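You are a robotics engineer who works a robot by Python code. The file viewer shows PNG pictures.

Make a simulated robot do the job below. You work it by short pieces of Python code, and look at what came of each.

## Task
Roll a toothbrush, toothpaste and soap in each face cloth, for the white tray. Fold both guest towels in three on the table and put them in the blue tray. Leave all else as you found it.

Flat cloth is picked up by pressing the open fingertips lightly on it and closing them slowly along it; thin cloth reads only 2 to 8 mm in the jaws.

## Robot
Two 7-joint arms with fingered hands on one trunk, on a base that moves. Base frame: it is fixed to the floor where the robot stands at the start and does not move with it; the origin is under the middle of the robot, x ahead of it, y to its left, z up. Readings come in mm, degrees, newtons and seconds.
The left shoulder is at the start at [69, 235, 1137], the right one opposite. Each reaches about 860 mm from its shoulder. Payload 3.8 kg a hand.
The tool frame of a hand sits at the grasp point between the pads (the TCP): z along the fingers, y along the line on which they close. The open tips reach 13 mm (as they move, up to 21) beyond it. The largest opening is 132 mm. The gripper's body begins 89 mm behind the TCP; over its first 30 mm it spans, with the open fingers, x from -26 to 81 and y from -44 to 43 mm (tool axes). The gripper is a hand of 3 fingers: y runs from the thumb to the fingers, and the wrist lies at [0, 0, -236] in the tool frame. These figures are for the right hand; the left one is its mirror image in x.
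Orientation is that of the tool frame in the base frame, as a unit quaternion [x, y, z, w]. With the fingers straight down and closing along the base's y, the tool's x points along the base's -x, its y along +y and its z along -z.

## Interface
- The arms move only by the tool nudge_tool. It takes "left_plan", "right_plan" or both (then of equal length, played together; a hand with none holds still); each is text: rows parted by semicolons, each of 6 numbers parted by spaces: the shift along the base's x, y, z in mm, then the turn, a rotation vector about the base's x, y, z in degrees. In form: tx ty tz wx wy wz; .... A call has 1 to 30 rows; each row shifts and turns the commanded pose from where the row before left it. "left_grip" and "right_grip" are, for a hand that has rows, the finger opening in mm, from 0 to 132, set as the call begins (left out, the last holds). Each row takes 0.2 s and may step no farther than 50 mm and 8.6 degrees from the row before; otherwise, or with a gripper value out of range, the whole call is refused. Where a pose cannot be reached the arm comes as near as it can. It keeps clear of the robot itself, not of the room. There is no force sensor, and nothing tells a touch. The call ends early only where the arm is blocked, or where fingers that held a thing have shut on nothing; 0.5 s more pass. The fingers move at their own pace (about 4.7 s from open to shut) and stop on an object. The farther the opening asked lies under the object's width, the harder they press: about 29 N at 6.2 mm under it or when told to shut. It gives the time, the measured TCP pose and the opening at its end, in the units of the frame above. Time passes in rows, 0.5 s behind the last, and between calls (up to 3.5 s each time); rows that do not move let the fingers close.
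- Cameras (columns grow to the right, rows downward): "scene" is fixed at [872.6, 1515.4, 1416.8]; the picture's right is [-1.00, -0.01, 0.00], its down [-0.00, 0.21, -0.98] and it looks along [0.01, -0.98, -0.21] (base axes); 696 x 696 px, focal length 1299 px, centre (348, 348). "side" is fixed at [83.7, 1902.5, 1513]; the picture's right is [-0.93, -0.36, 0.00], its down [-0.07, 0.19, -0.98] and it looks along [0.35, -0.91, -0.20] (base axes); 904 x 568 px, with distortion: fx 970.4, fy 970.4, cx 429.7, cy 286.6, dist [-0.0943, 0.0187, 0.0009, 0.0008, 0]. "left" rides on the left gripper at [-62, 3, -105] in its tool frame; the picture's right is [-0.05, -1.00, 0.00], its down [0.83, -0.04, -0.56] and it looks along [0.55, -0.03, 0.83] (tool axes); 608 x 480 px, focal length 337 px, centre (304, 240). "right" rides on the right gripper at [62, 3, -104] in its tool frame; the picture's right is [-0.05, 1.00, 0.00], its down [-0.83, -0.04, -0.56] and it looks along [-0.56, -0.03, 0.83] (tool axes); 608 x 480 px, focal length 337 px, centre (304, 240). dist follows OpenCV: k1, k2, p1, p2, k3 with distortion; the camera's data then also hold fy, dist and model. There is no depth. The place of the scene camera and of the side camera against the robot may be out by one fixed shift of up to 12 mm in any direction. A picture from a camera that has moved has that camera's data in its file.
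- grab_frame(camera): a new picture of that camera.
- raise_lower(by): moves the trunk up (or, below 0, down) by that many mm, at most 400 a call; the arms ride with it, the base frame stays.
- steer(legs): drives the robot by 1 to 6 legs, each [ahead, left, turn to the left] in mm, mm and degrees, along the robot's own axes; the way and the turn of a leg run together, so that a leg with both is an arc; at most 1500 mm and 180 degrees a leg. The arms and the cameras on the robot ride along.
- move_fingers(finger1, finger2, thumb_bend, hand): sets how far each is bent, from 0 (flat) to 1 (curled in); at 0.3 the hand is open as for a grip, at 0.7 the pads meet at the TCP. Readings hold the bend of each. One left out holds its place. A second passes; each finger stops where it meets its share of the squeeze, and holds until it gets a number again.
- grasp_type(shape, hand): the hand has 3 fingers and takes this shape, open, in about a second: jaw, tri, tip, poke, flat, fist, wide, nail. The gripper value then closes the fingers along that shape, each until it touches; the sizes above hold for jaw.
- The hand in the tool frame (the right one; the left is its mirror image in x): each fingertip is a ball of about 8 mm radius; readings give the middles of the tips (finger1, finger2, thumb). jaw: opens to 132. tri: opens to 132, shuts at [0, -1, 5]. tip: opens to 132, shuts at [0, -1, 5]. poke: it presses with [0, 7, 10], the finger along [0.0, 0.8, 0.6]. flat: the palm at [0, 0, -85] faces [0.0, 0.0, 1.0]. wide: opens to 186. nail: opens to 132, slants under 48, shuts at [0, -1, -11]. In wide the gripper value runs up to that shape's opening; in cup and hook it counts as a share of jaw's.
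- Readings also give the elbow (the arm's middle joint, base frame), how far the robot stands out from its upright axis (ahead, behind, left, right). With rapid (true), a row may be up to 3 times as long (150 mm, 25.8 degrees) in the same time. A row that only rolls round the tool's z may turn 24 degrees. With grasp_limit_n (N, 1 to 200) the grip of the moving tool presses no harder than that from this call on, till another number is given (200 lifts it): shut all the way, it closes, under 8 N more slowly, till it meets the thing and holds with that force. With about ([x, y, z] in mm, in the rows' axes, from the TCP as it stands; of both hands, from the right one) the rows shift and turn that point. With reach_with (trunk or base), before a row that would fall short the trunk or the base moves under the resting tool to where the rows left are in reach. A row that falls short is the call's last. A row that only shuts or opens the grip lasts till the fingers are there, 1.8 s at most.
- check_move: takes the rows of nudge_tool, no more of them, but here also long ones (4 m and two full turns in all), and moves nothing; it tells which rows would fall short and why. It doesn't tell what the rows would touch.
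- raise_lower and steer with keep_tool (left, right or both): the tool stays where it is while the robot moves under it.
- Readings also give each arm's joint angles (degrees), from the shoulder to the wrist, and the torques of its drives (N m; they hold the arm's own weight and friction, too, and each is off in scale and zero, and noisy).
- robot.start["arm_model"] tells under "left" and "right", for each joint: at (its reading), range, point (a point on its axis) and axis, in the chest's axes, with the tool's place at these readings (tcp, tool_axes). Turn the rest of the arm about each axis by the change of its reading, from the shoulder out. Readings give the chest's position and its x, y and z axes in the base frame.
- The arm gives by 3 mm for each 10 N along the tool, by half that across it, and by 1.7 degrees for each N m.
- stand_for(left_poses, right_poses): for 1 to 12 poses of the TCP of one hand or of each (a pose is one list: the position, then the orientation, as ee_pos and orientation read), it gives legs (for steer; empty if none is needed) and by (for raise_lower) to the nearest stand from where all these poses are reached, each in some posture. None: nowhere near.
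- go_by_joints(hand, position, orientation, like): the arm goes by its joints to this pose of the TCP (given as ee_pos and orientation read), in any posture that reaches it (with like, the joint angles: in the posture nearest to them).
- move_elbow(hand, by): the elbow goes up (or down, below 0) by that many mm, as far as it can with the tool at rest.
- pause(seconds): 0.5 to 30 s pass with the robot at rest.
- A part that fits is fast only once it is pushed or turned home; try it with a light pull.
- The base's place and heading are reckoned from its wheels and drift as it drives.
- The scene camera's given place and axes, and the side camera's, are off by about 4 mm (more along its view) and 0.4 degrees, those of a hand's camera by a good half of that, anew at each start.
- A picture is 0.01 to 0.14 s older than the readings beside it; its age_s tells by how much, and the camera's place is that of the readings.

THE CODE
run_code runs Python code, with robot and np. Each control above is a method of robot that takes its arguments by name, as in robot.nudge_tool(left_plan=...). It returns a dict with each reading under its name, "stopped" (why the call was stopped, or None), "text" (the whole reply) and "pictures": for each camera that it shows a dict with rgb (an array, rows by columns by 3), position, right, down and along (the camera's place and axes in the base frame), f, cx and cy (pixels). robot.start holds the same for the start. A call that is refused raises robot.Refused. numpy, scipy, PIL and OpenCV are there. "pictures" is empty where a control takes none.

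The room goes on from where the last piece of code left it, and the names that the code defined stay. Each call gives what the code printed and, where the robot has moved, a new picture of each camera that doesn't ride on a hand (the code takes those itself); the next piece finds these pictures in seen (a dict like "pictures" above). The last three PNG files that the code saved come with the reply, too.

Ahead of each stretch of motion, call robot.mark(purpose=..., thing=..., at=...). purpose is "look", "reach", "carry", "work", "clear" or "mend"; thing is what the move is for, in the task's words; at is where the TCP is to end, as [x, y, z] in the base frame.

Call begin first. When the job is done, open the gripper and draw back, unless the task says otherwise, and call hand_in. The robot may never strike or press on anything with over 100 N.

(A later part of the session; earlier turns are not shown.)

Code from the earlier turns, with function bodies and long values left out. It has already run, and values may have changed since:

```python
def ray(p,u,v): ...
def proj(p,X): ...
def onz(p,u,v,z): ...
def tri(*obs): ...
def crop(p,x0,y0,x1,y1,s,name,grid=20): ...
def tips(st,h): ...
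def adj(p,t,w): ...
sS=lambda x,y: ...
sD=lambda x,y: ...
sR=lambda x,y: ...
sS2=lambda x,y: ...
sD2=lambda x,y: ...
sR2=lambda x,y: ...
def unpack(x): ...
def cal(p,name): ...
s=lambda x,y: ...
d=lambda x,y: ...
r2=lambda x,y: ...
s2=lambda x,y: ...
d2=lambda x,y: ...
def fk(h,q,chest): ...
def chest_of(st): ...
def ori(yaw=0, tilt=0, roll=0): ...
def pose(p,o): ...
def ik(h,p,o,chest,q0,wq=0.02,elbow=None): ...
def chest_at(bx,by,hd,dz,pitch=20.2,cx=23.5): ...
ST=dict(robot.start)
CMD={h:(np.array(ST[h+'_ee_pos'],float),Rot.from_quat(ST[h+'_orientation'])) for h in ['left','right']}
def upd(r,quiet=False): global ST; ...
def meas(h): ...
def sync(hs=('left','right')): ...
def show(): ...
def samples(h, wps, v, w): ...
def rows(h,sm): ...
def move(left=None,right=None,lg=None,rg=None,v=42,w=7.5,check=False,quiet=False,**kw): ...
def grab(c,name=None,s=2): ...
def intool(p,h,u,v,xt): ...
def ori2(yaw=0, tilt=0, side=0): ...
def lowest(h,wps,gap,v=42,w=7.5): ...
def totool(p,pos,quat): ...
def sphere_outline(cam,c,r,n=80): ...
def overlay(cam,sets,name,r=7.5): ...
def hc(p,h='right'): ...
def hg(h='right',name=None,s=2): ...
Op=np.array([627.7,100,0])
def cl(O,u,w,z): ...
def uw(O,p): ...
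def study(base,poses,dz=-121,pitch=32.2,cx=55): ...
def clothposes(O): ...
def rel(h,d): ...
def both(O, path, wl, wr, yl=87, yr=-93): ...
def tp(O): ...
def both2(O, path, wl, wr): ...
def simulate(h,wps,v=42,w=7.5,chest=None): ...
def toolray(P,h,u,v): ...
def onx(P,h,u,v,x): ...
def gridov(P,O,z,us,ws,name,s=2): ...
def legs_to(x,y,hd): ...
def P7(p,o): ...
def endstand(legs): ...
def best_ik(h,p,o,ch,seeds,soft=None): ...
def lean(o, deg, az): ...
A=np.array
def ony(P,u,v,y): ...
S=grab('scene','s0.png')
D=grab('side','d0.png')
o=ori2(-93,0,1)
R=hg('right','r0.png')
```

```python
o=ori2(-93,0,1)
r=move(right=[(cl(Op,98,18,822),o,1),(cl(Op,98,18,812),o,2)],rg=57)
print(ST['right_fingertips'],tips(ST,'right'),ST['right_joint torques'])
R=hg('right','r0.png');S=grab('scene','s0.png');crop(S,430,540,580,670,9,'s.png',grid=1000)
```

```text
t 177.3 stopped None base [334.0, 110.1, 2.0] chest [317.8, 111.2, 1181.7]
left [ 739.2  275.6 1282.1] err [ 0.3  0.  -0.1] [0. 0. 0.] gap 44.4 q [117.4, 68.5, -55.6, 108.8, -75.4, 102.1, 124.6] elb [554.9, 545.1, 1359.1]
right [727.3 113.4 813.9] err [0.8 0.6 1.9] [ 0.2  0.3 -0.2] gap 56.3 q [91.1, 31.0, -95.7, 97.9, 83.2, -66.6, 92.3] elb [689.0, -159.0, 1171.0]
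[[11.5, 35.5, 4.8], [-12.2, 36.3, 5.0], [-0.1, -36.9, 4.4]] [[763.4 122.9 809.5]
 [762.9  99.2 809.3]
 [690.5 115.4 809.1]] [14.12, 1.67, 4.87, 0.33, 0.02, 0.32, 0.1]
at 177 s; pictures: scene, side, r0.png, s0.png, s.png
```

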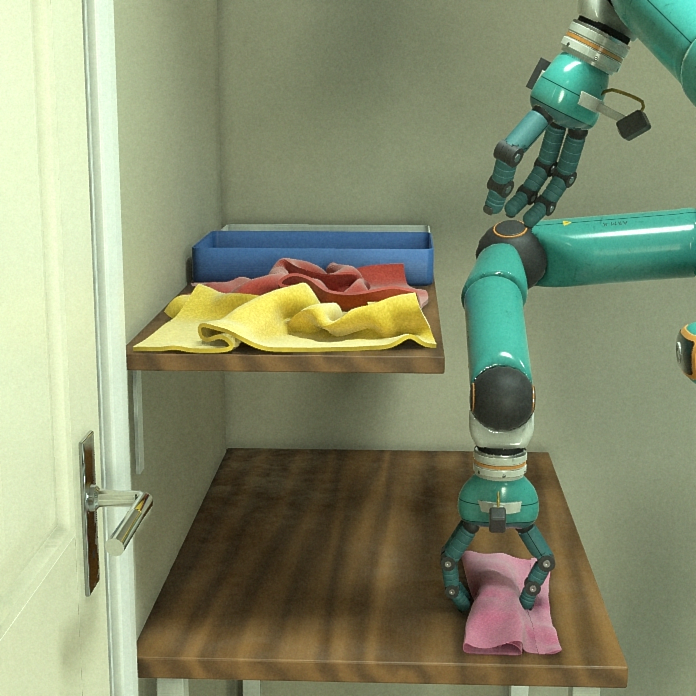

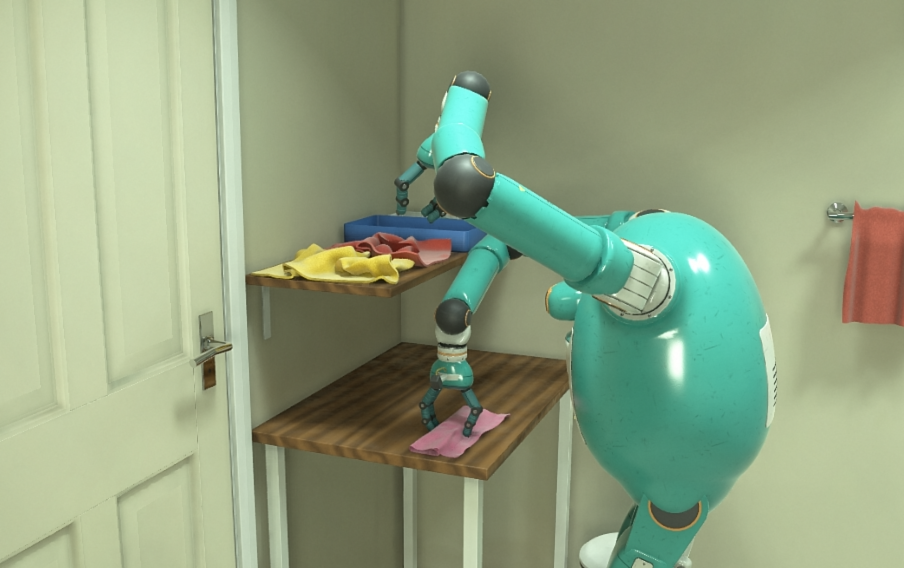

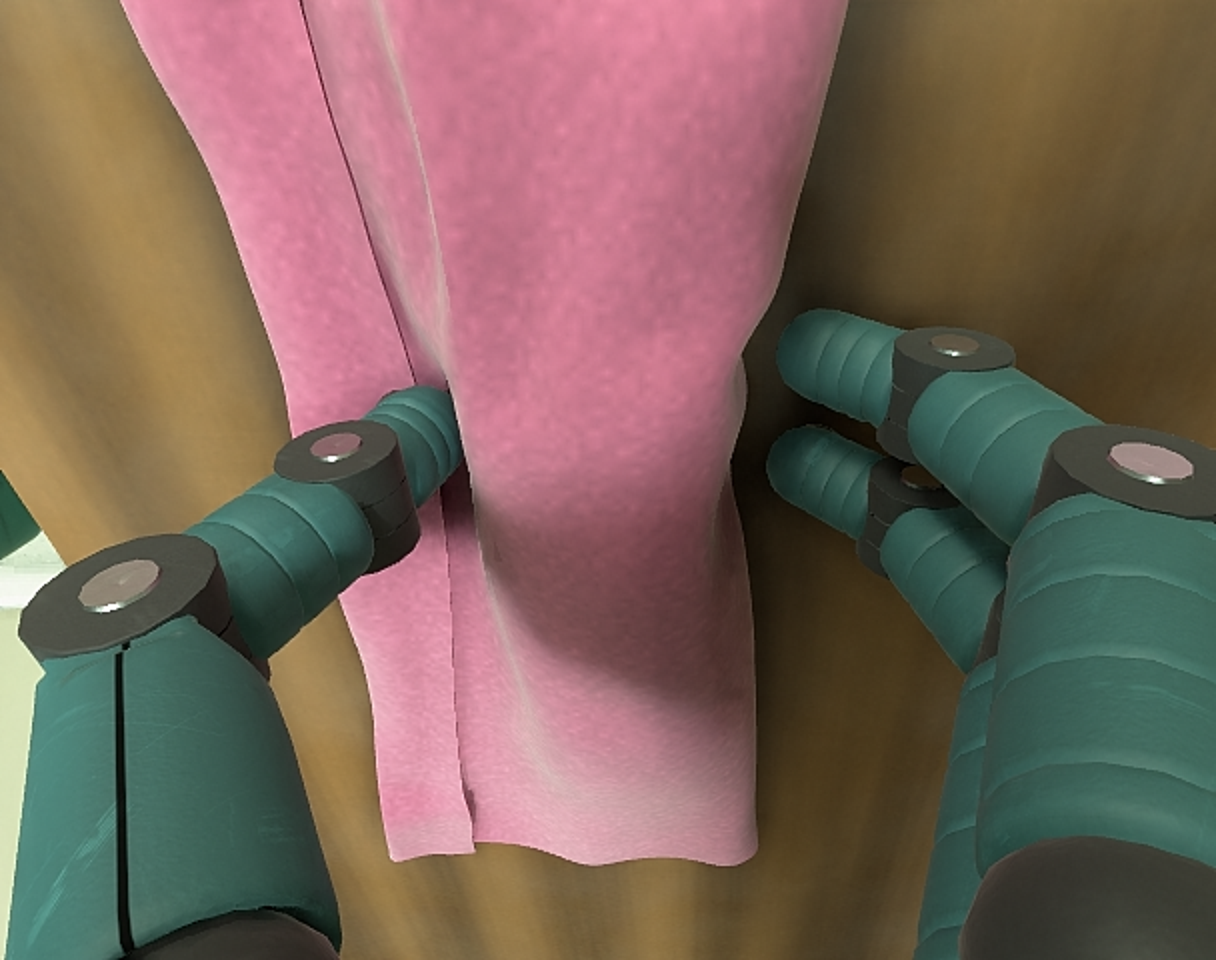

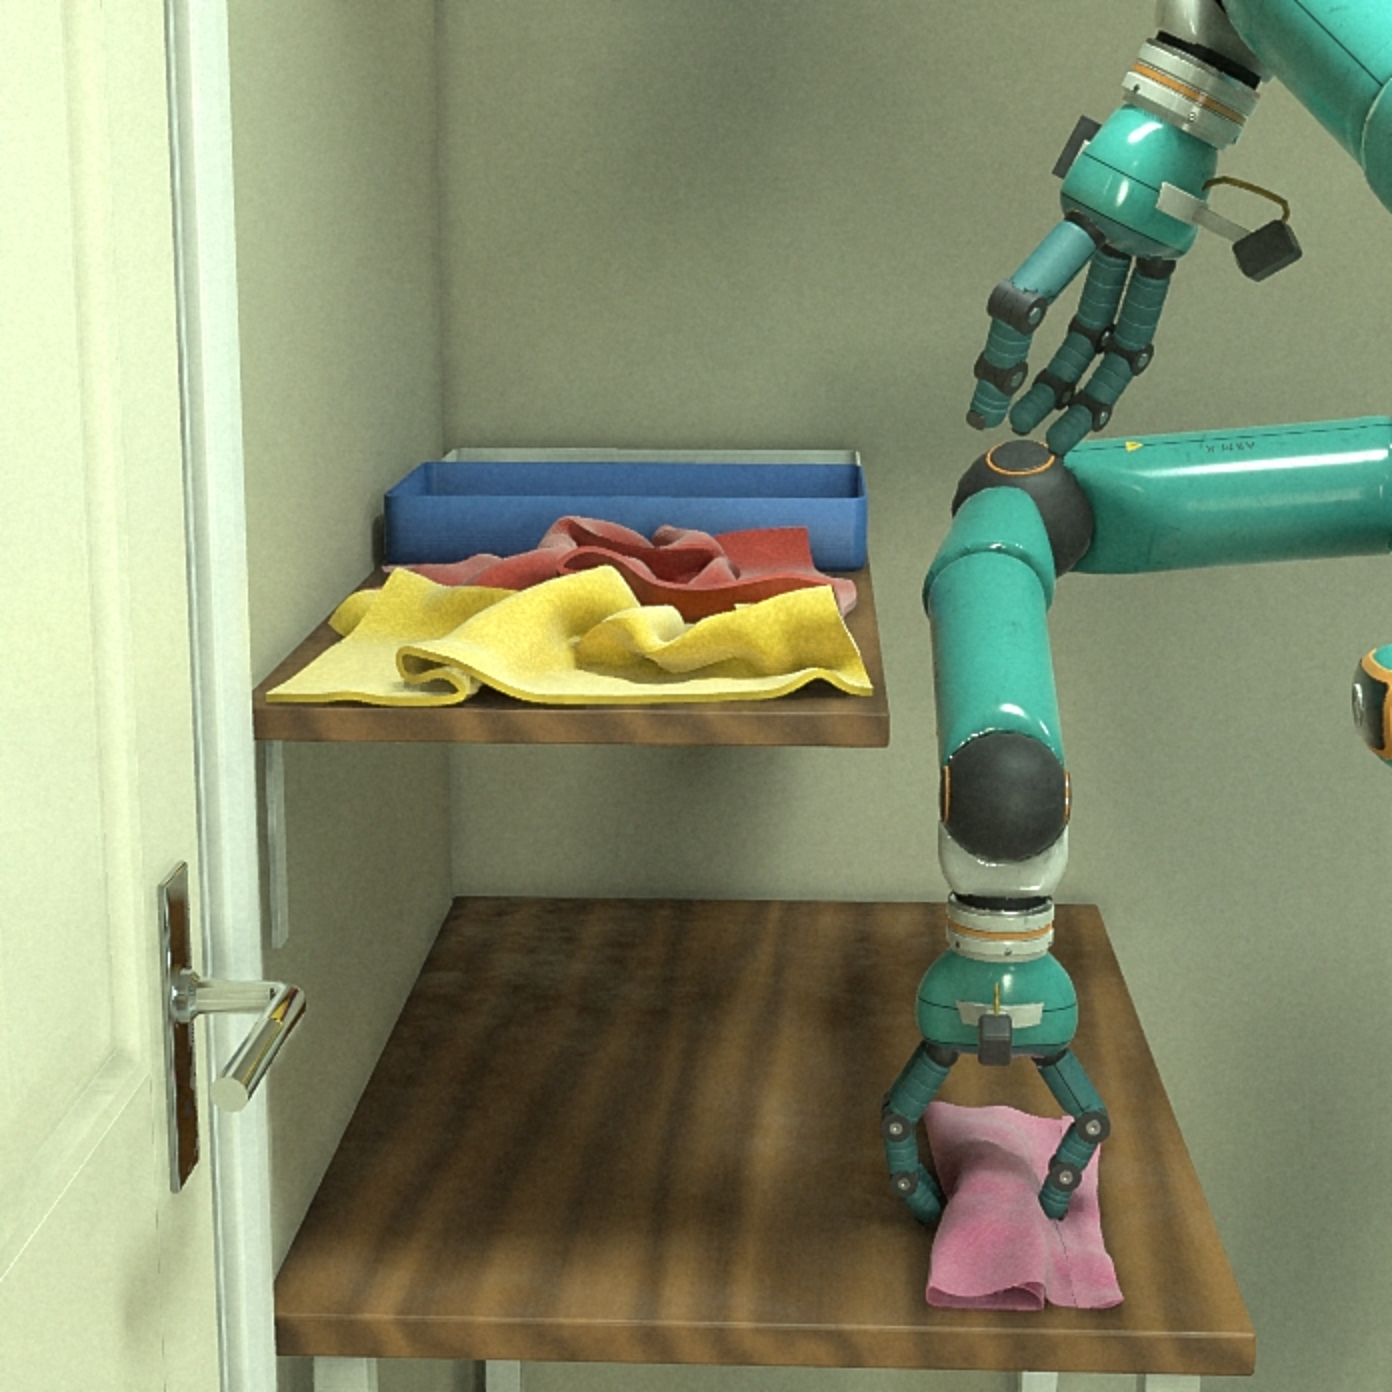

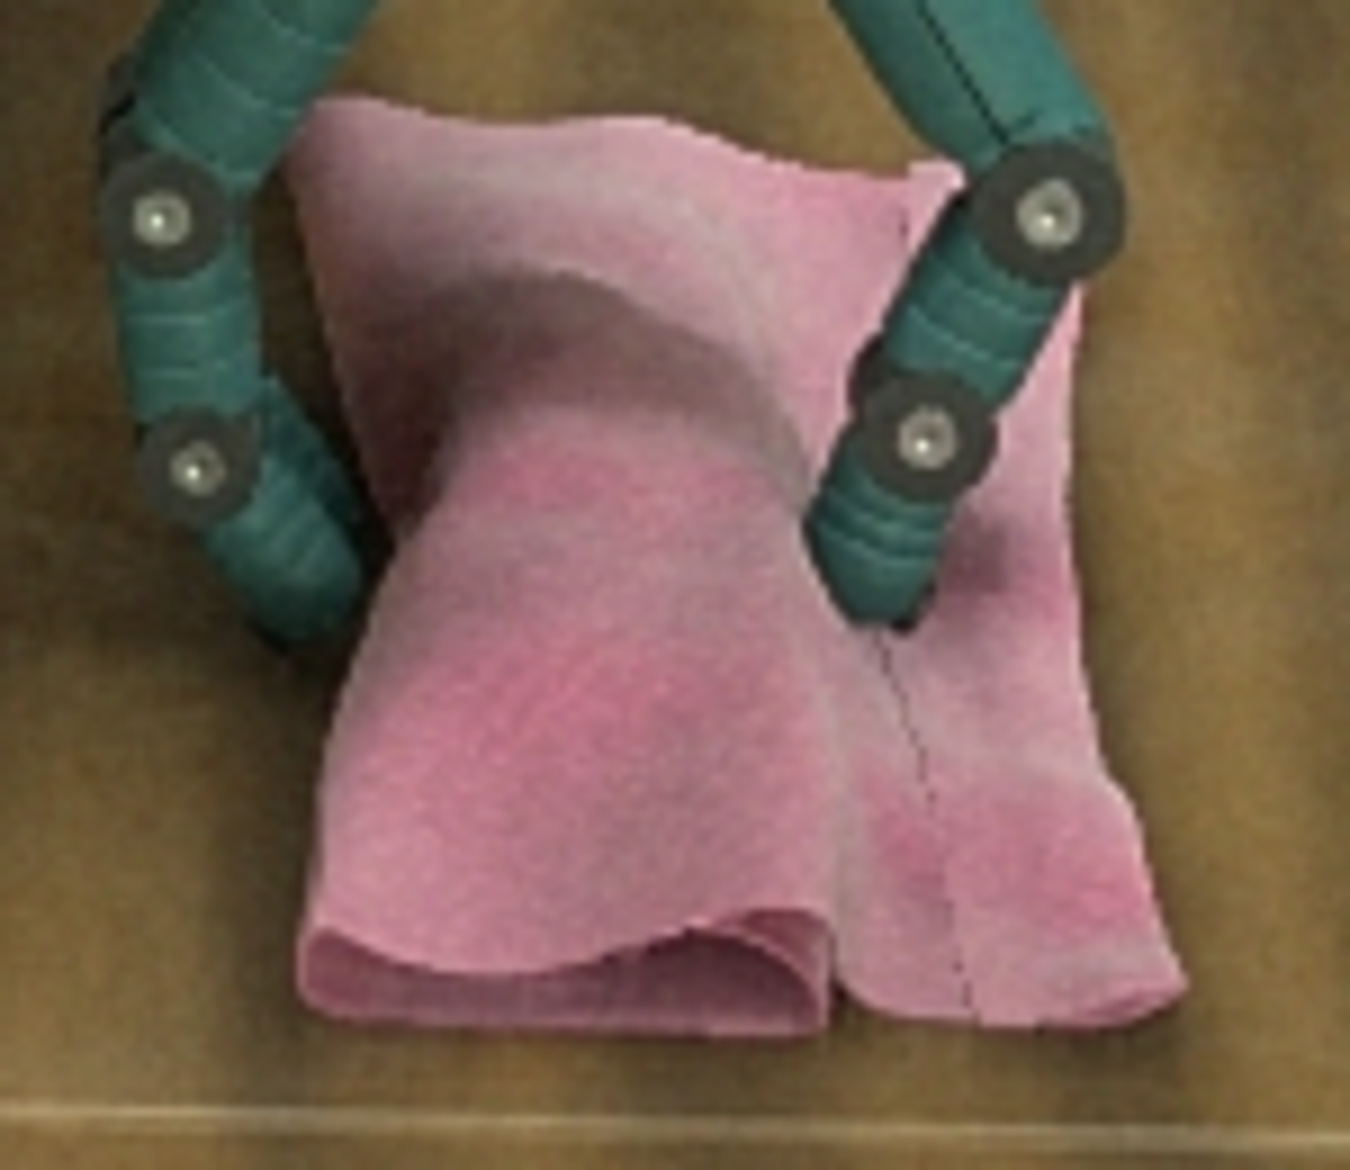

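```python
r=move(right=[(cl(Op,98,18,812),o,5)],rg=0,grasp_limit_n=12)
print(ST['right_fingertips'],tips(ST,'right'),ST['right_bend'])
R=hg('right','r0.png');S=grab('scene','s0.png');crop(S,430,540,580,670,9,'s.png',grid=1000)
```

```text
t 181.6 stopped None base [334.0, 110.1, 2.0] chest [317.7, 111.3, 1181.6]
left [ 738.9  275.6 1282.4] err [0.  0.  0.2] [-0.  -0.1 -0.1] gap 44.4 q [117.5, 68.5, -55.6, 108.8, -75.4, 102.2, 124.6] elb [554.9, 545.1, 1359.1]
right [728.1 113.7 815.1] err [1.6 0.9 3.1] [ 0.2 -0.1 -0.2] gap 37.6 q [91.3, 31.0, -95.7, 98.2, 82.8, -66.7, 92.6] elb [690.0, -158.0, 1172.1]
[[11.6, 14.4, 4.6], [-11.9, 11.4, 6.5], [0.1, -42.9, 4.2]] [[743.2 124.5 810.8]
 [738.9 101.2 808.8]
 [685.4 116.2 810.1]] [0.67, 0.68, 0.49]
at 183 s; pictures: scene, side, r0.png, s0.png, s.png
```

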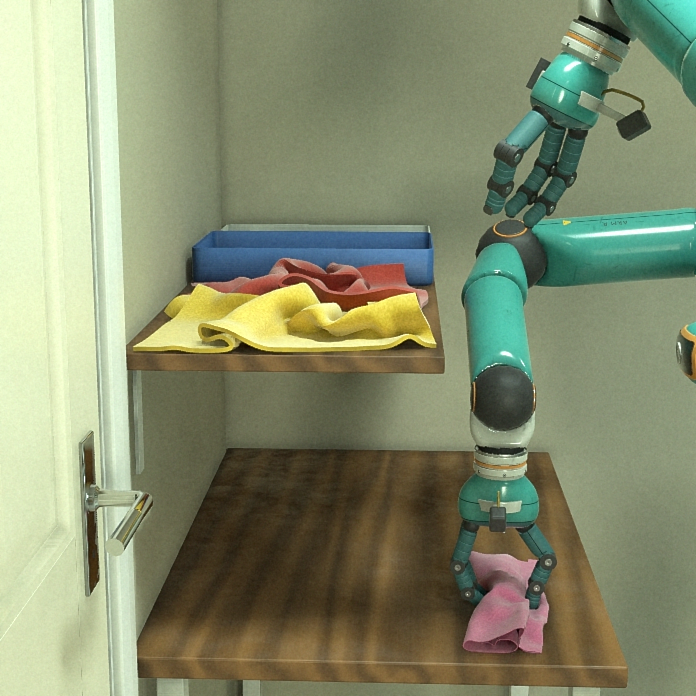

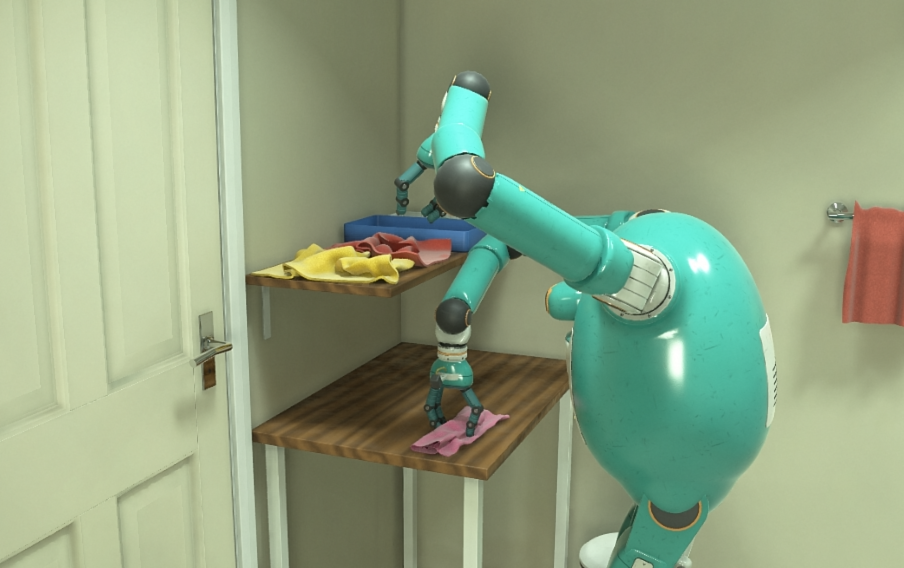

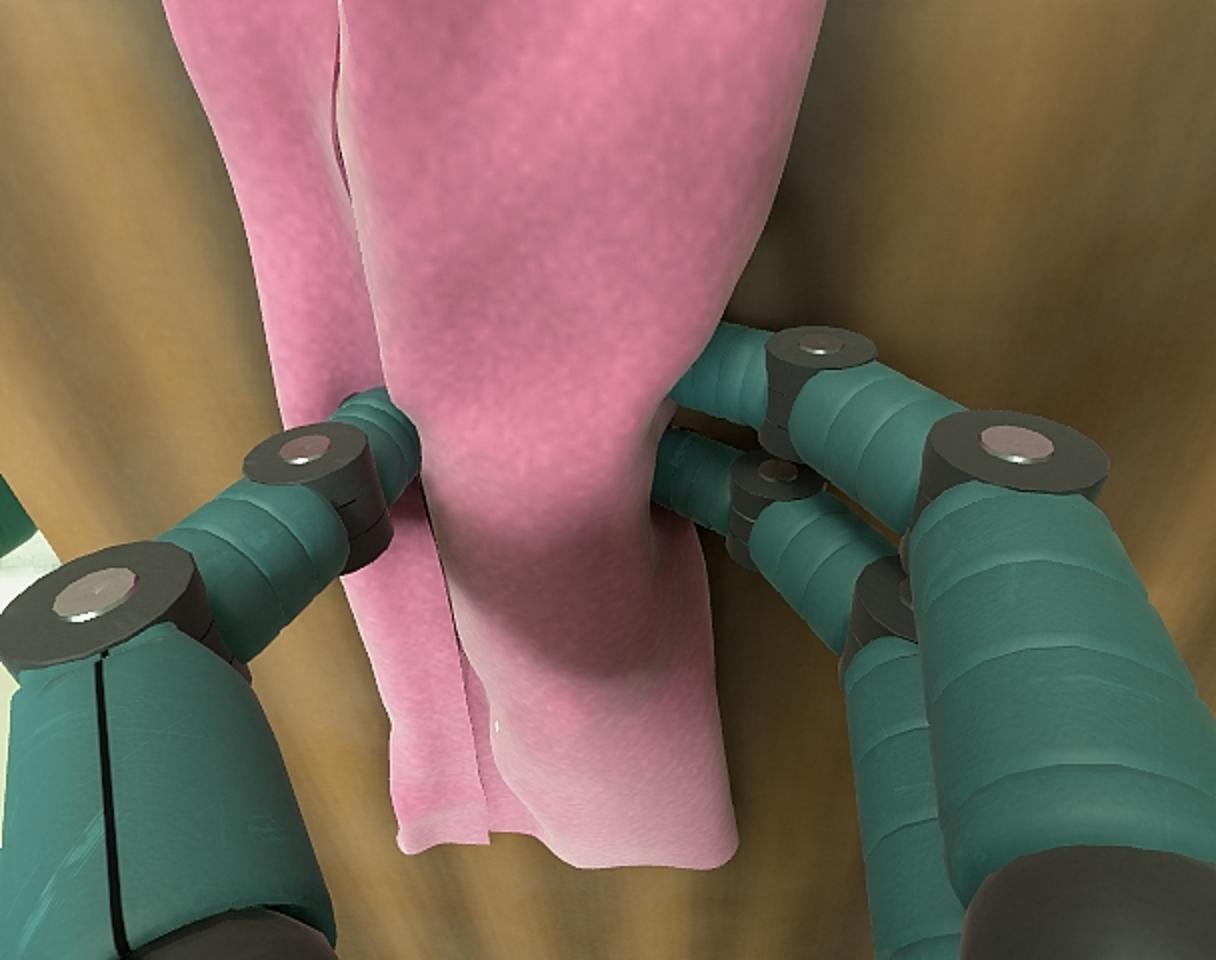

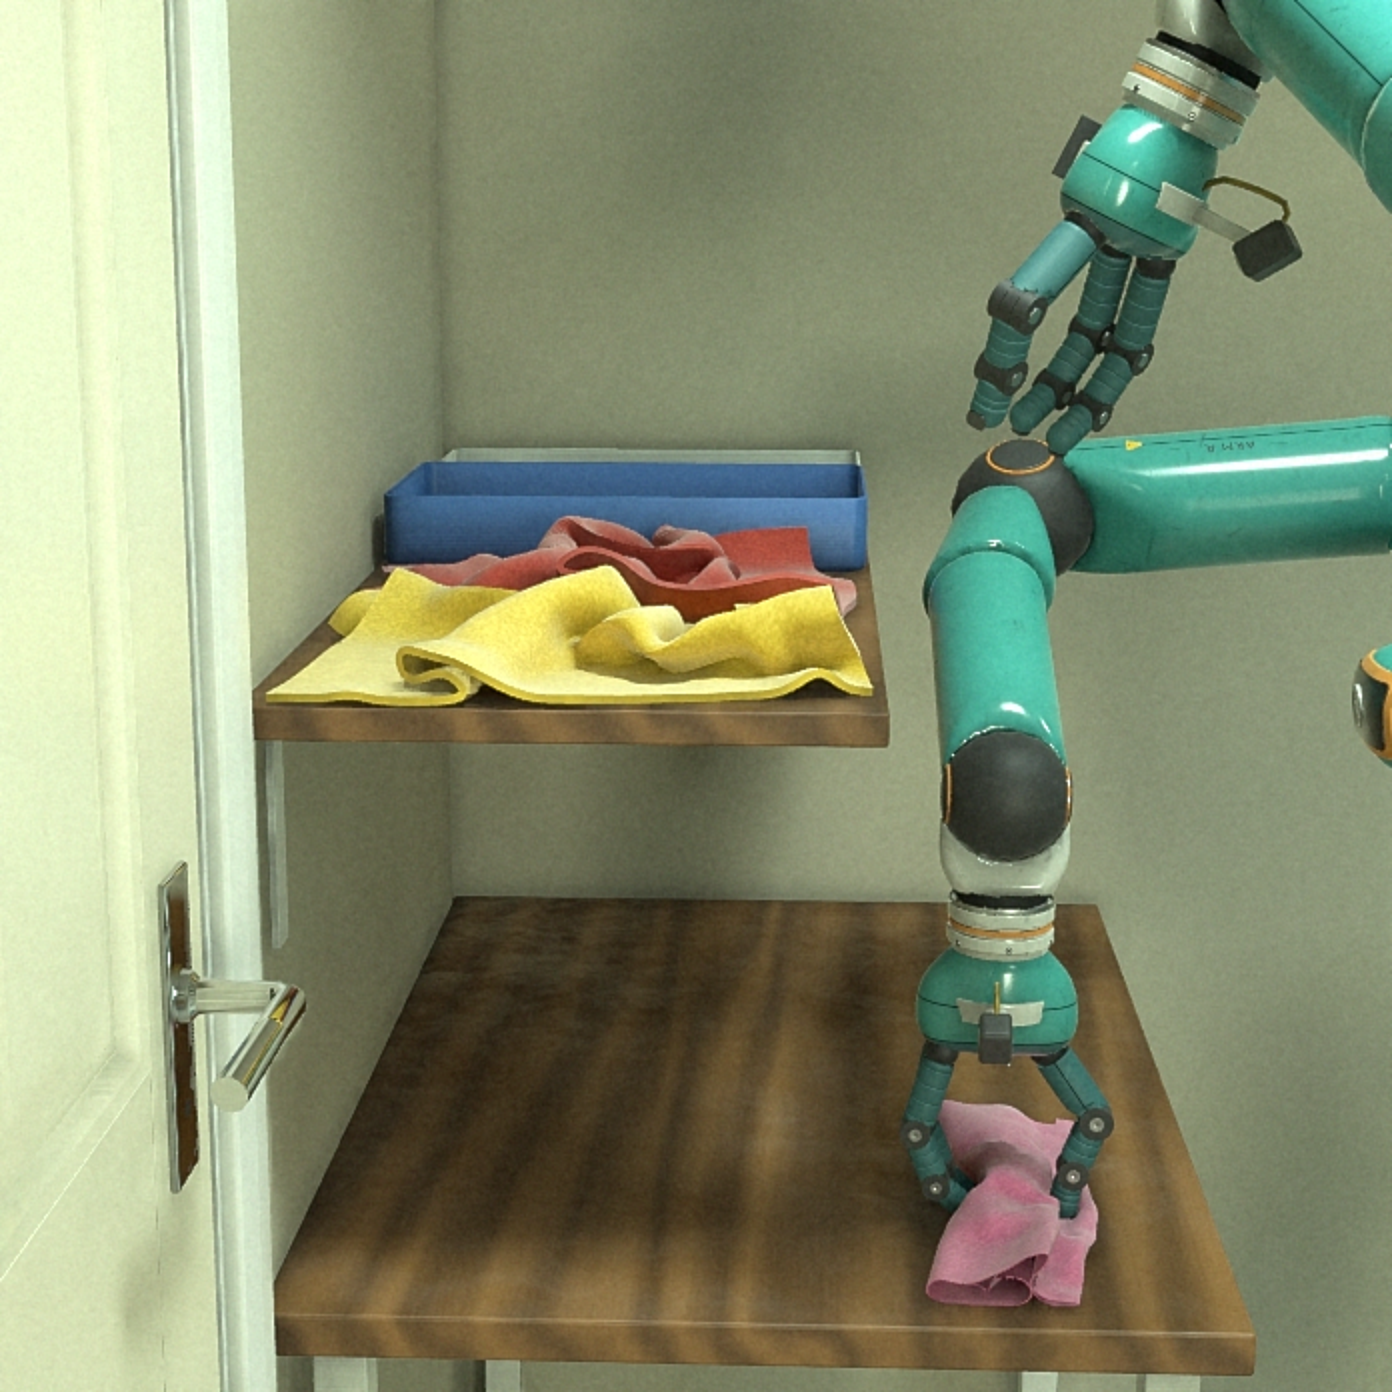

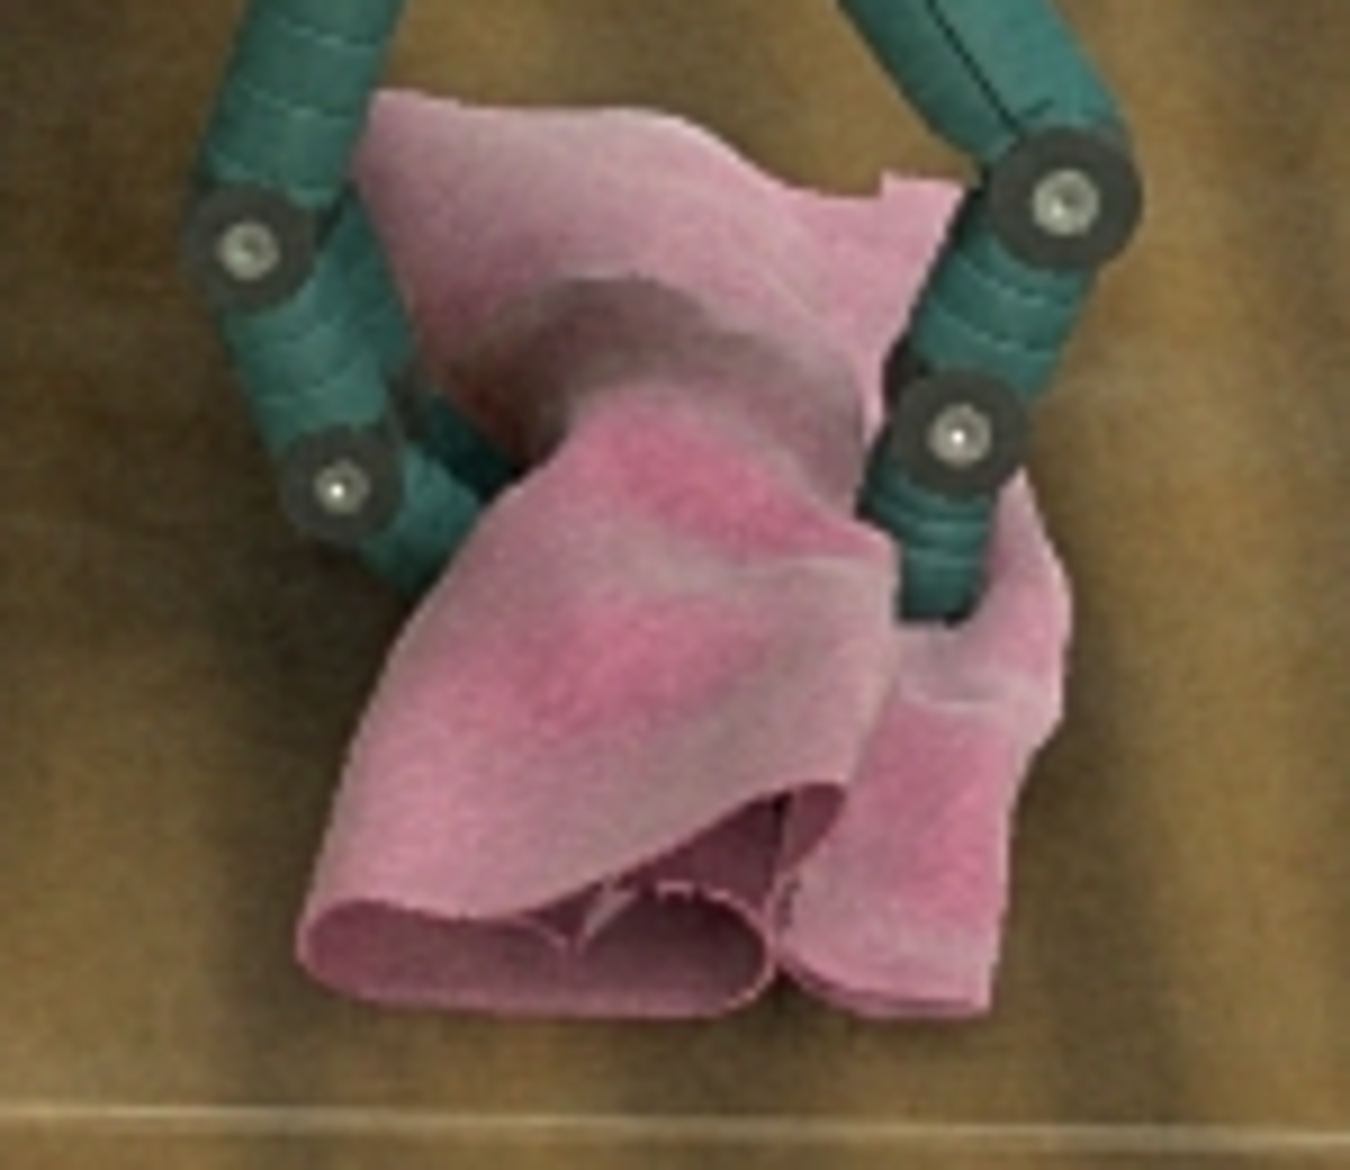

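```python
r=move(right=[(cl(Op,98,18,820),o,2),(cl(Op,98,18,840),o,3)])
print(ST['right_fingertips'],ST['right_bend'])
R=hg('right','r0.png');S=grab('scene','s0.png');crop(S,430,520,580,670,8,'s.png',grid=1000)
```

```text
t 185.1 stopped None base [334.0, 110.1, 2.0] chest [317.7, 111.3, 1181.9]
left [ 739.   275.7 1282.5] err [0.1 0.1 0.3] [-0.  -0.1 -0.1] gap 44.4 q [117.4, 68.5, -55.6, 108.8, -75.4, 102.1, 124.6] elb [554.9, 545.1, 1359.1]
right [727.3 112.6 840.7] err [ 0.8 -0.2  0.7] [ 0.3  0.1 -0.2] gap 37.1 q [94.1, 32.7, -95.0, 100.4, 85.7, -67.7, 92.7] elb [690.1, -162.1, 1191.1]
[[11.6, 14.4, 4.6], [-11.9, 11.4, 6.5], [0.1, -42.9, 4.2]] [0.67, 0.68, 0.49]
at 185 s; pictures: scene, side, r0.png, s0.png, s.png
```

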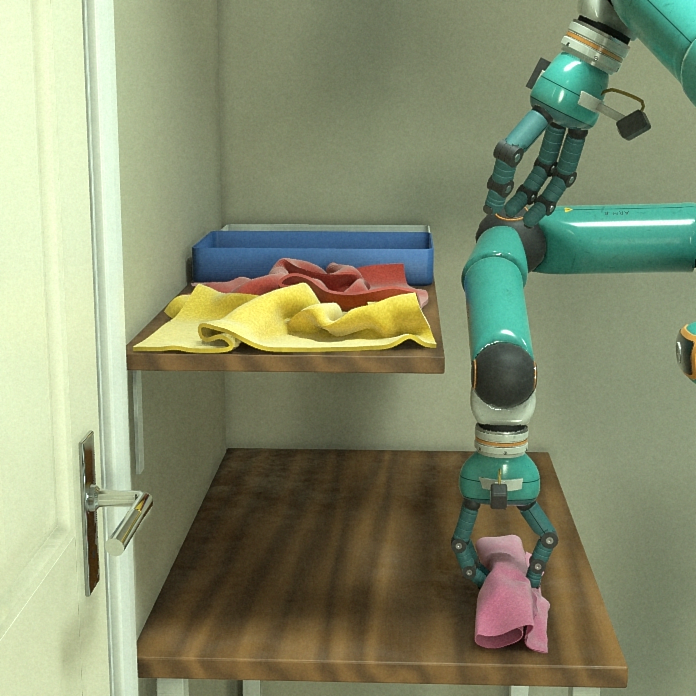

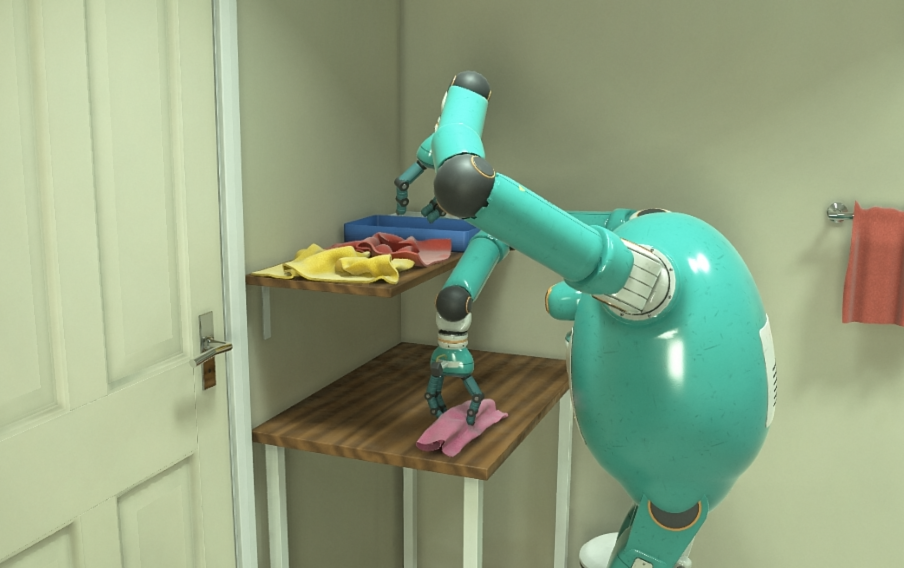

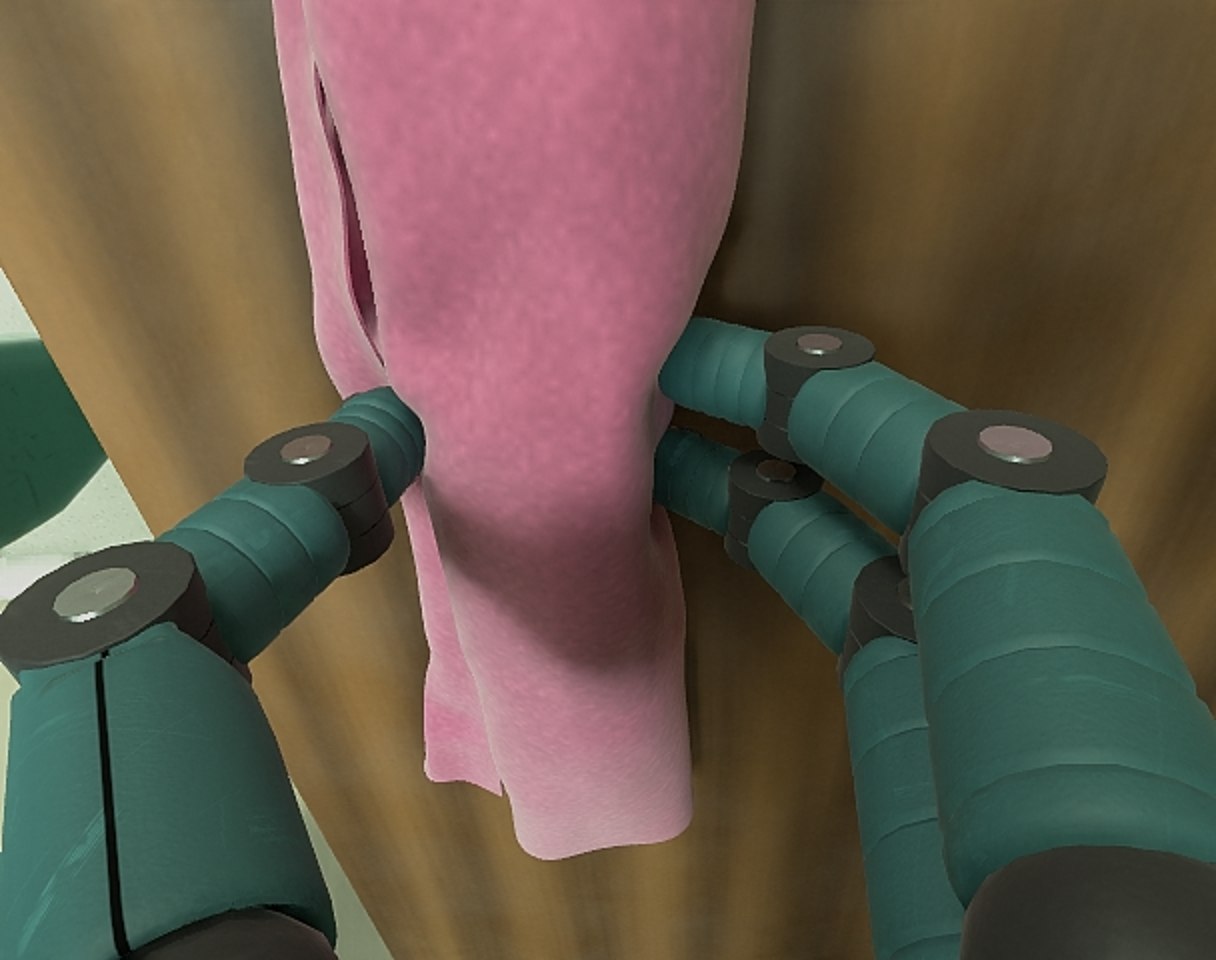

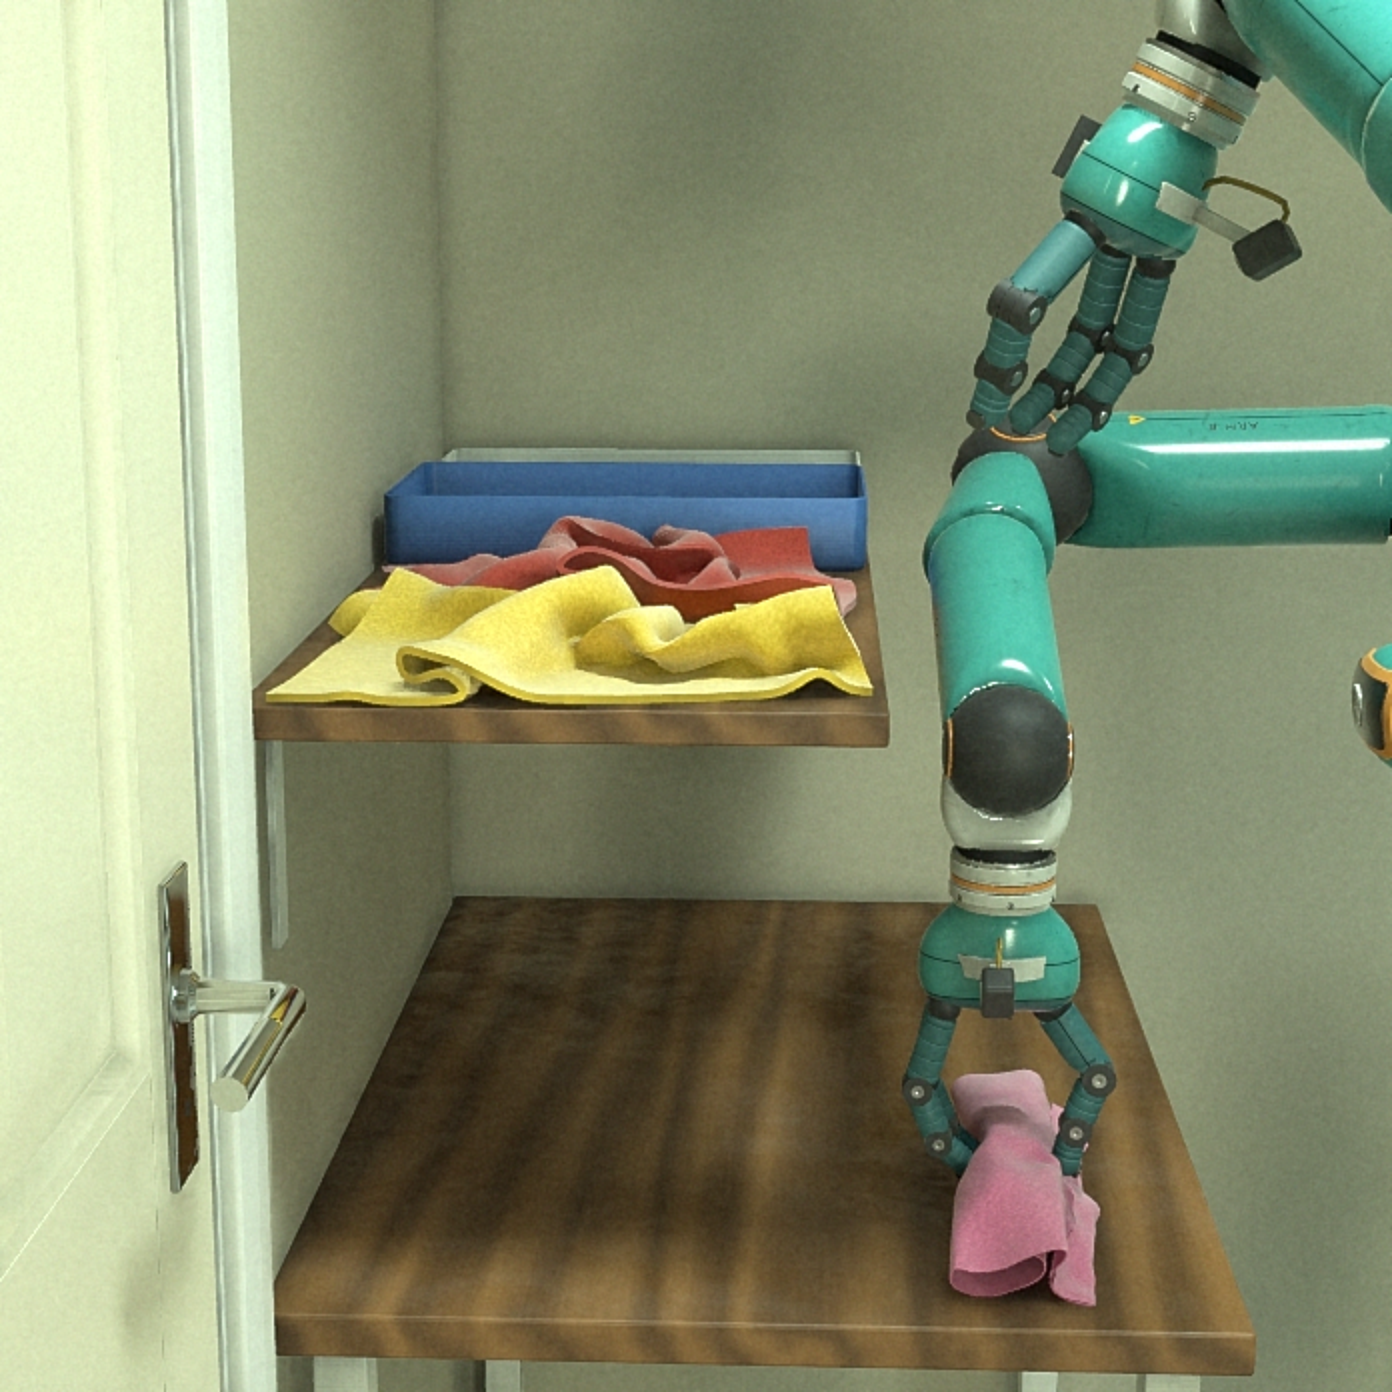

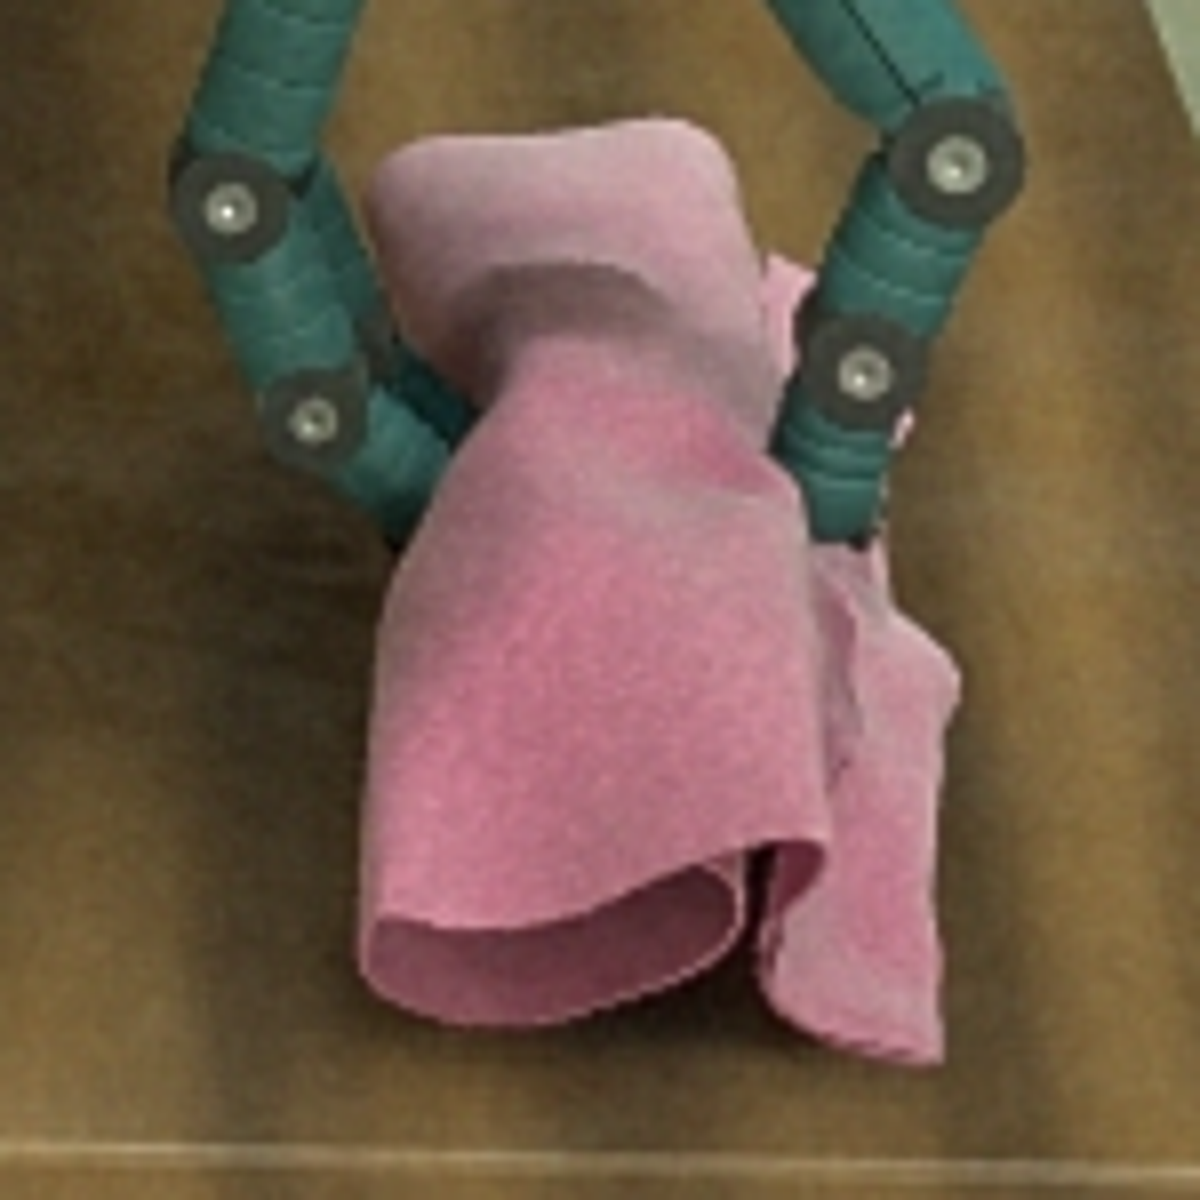

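```python
robot.mark(purpose="carry",thing="rolled face cloth",at=[918,-407,1158])
rwA=[(A([720,85,875.]),ori2(-93,0,2),2),(A([710,-20,935.]),ori2(-93,-1,3),4),(A([704,-135,1030.]),lean(ori2(-91,0,0),5,190),5),(A([702,-200,1130.]),lean(ori2(-86,0,0),9,185),4)]
rwB=[(A([700,-245,1240.]),lean(ori2(-66,0,0),17,185),4),(A([765,-305,1283.]),lean(ori2(-38,0,0),21,178),4),(A([860,-360,1286.]),lean(ori2(-12,0,0),22,165),4),(A([920,-388,1268.]),ori2(-2,17,-9),3)]
r_=move(right=rwA+rwB,check=True)
if 'every row is in reach' in r_['text']:
    r=move(right=rwA+rwB)
    print(ST['right_fingertips'])
    R=hg('right','r0.png');S=grab('scene','s0.png');crop(S,180,110,460,300,5,'s.png',grid=1000)
```

```text
30 rows: every row is in reach
right fingertips at the last pose, as now bent (base frame): [[911.0, -374.0, 1258.0], [935.0, -378.0, 1264.0], [918.0, -430.0, 1271.0]]
t 191.6 stopped None base [334.1, 110.2, 2.0] chest [318.9, 111.3, 1181.0]
left [ 739.4  275.8 1282.3] err [0.5 0.2 0.1] [0. 0. 0.] gap 44.4 q [117.7, 68.6, -55.4, 108.9, -75.3, 102.4, 124.7] elb [556.1, 545.0, 1359.0]
right [ 920.5 -386.7 1268.8] err [0.5 1.3 0.8] [-0.1  0.1  0.3] gap 36.9 q [118.2, 67.9, -81.3, 36.3, 87.3, -100.6, -93.4] elb [593.9, -302.0, 1350.0]
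[[12.3, 15.2, 4.4], [-11.9, 11.4, 6.5], [0.1, -42.9, 4.2]]
at 192 s; pictures: scene, side, r0.png, s0.png, s.png
```

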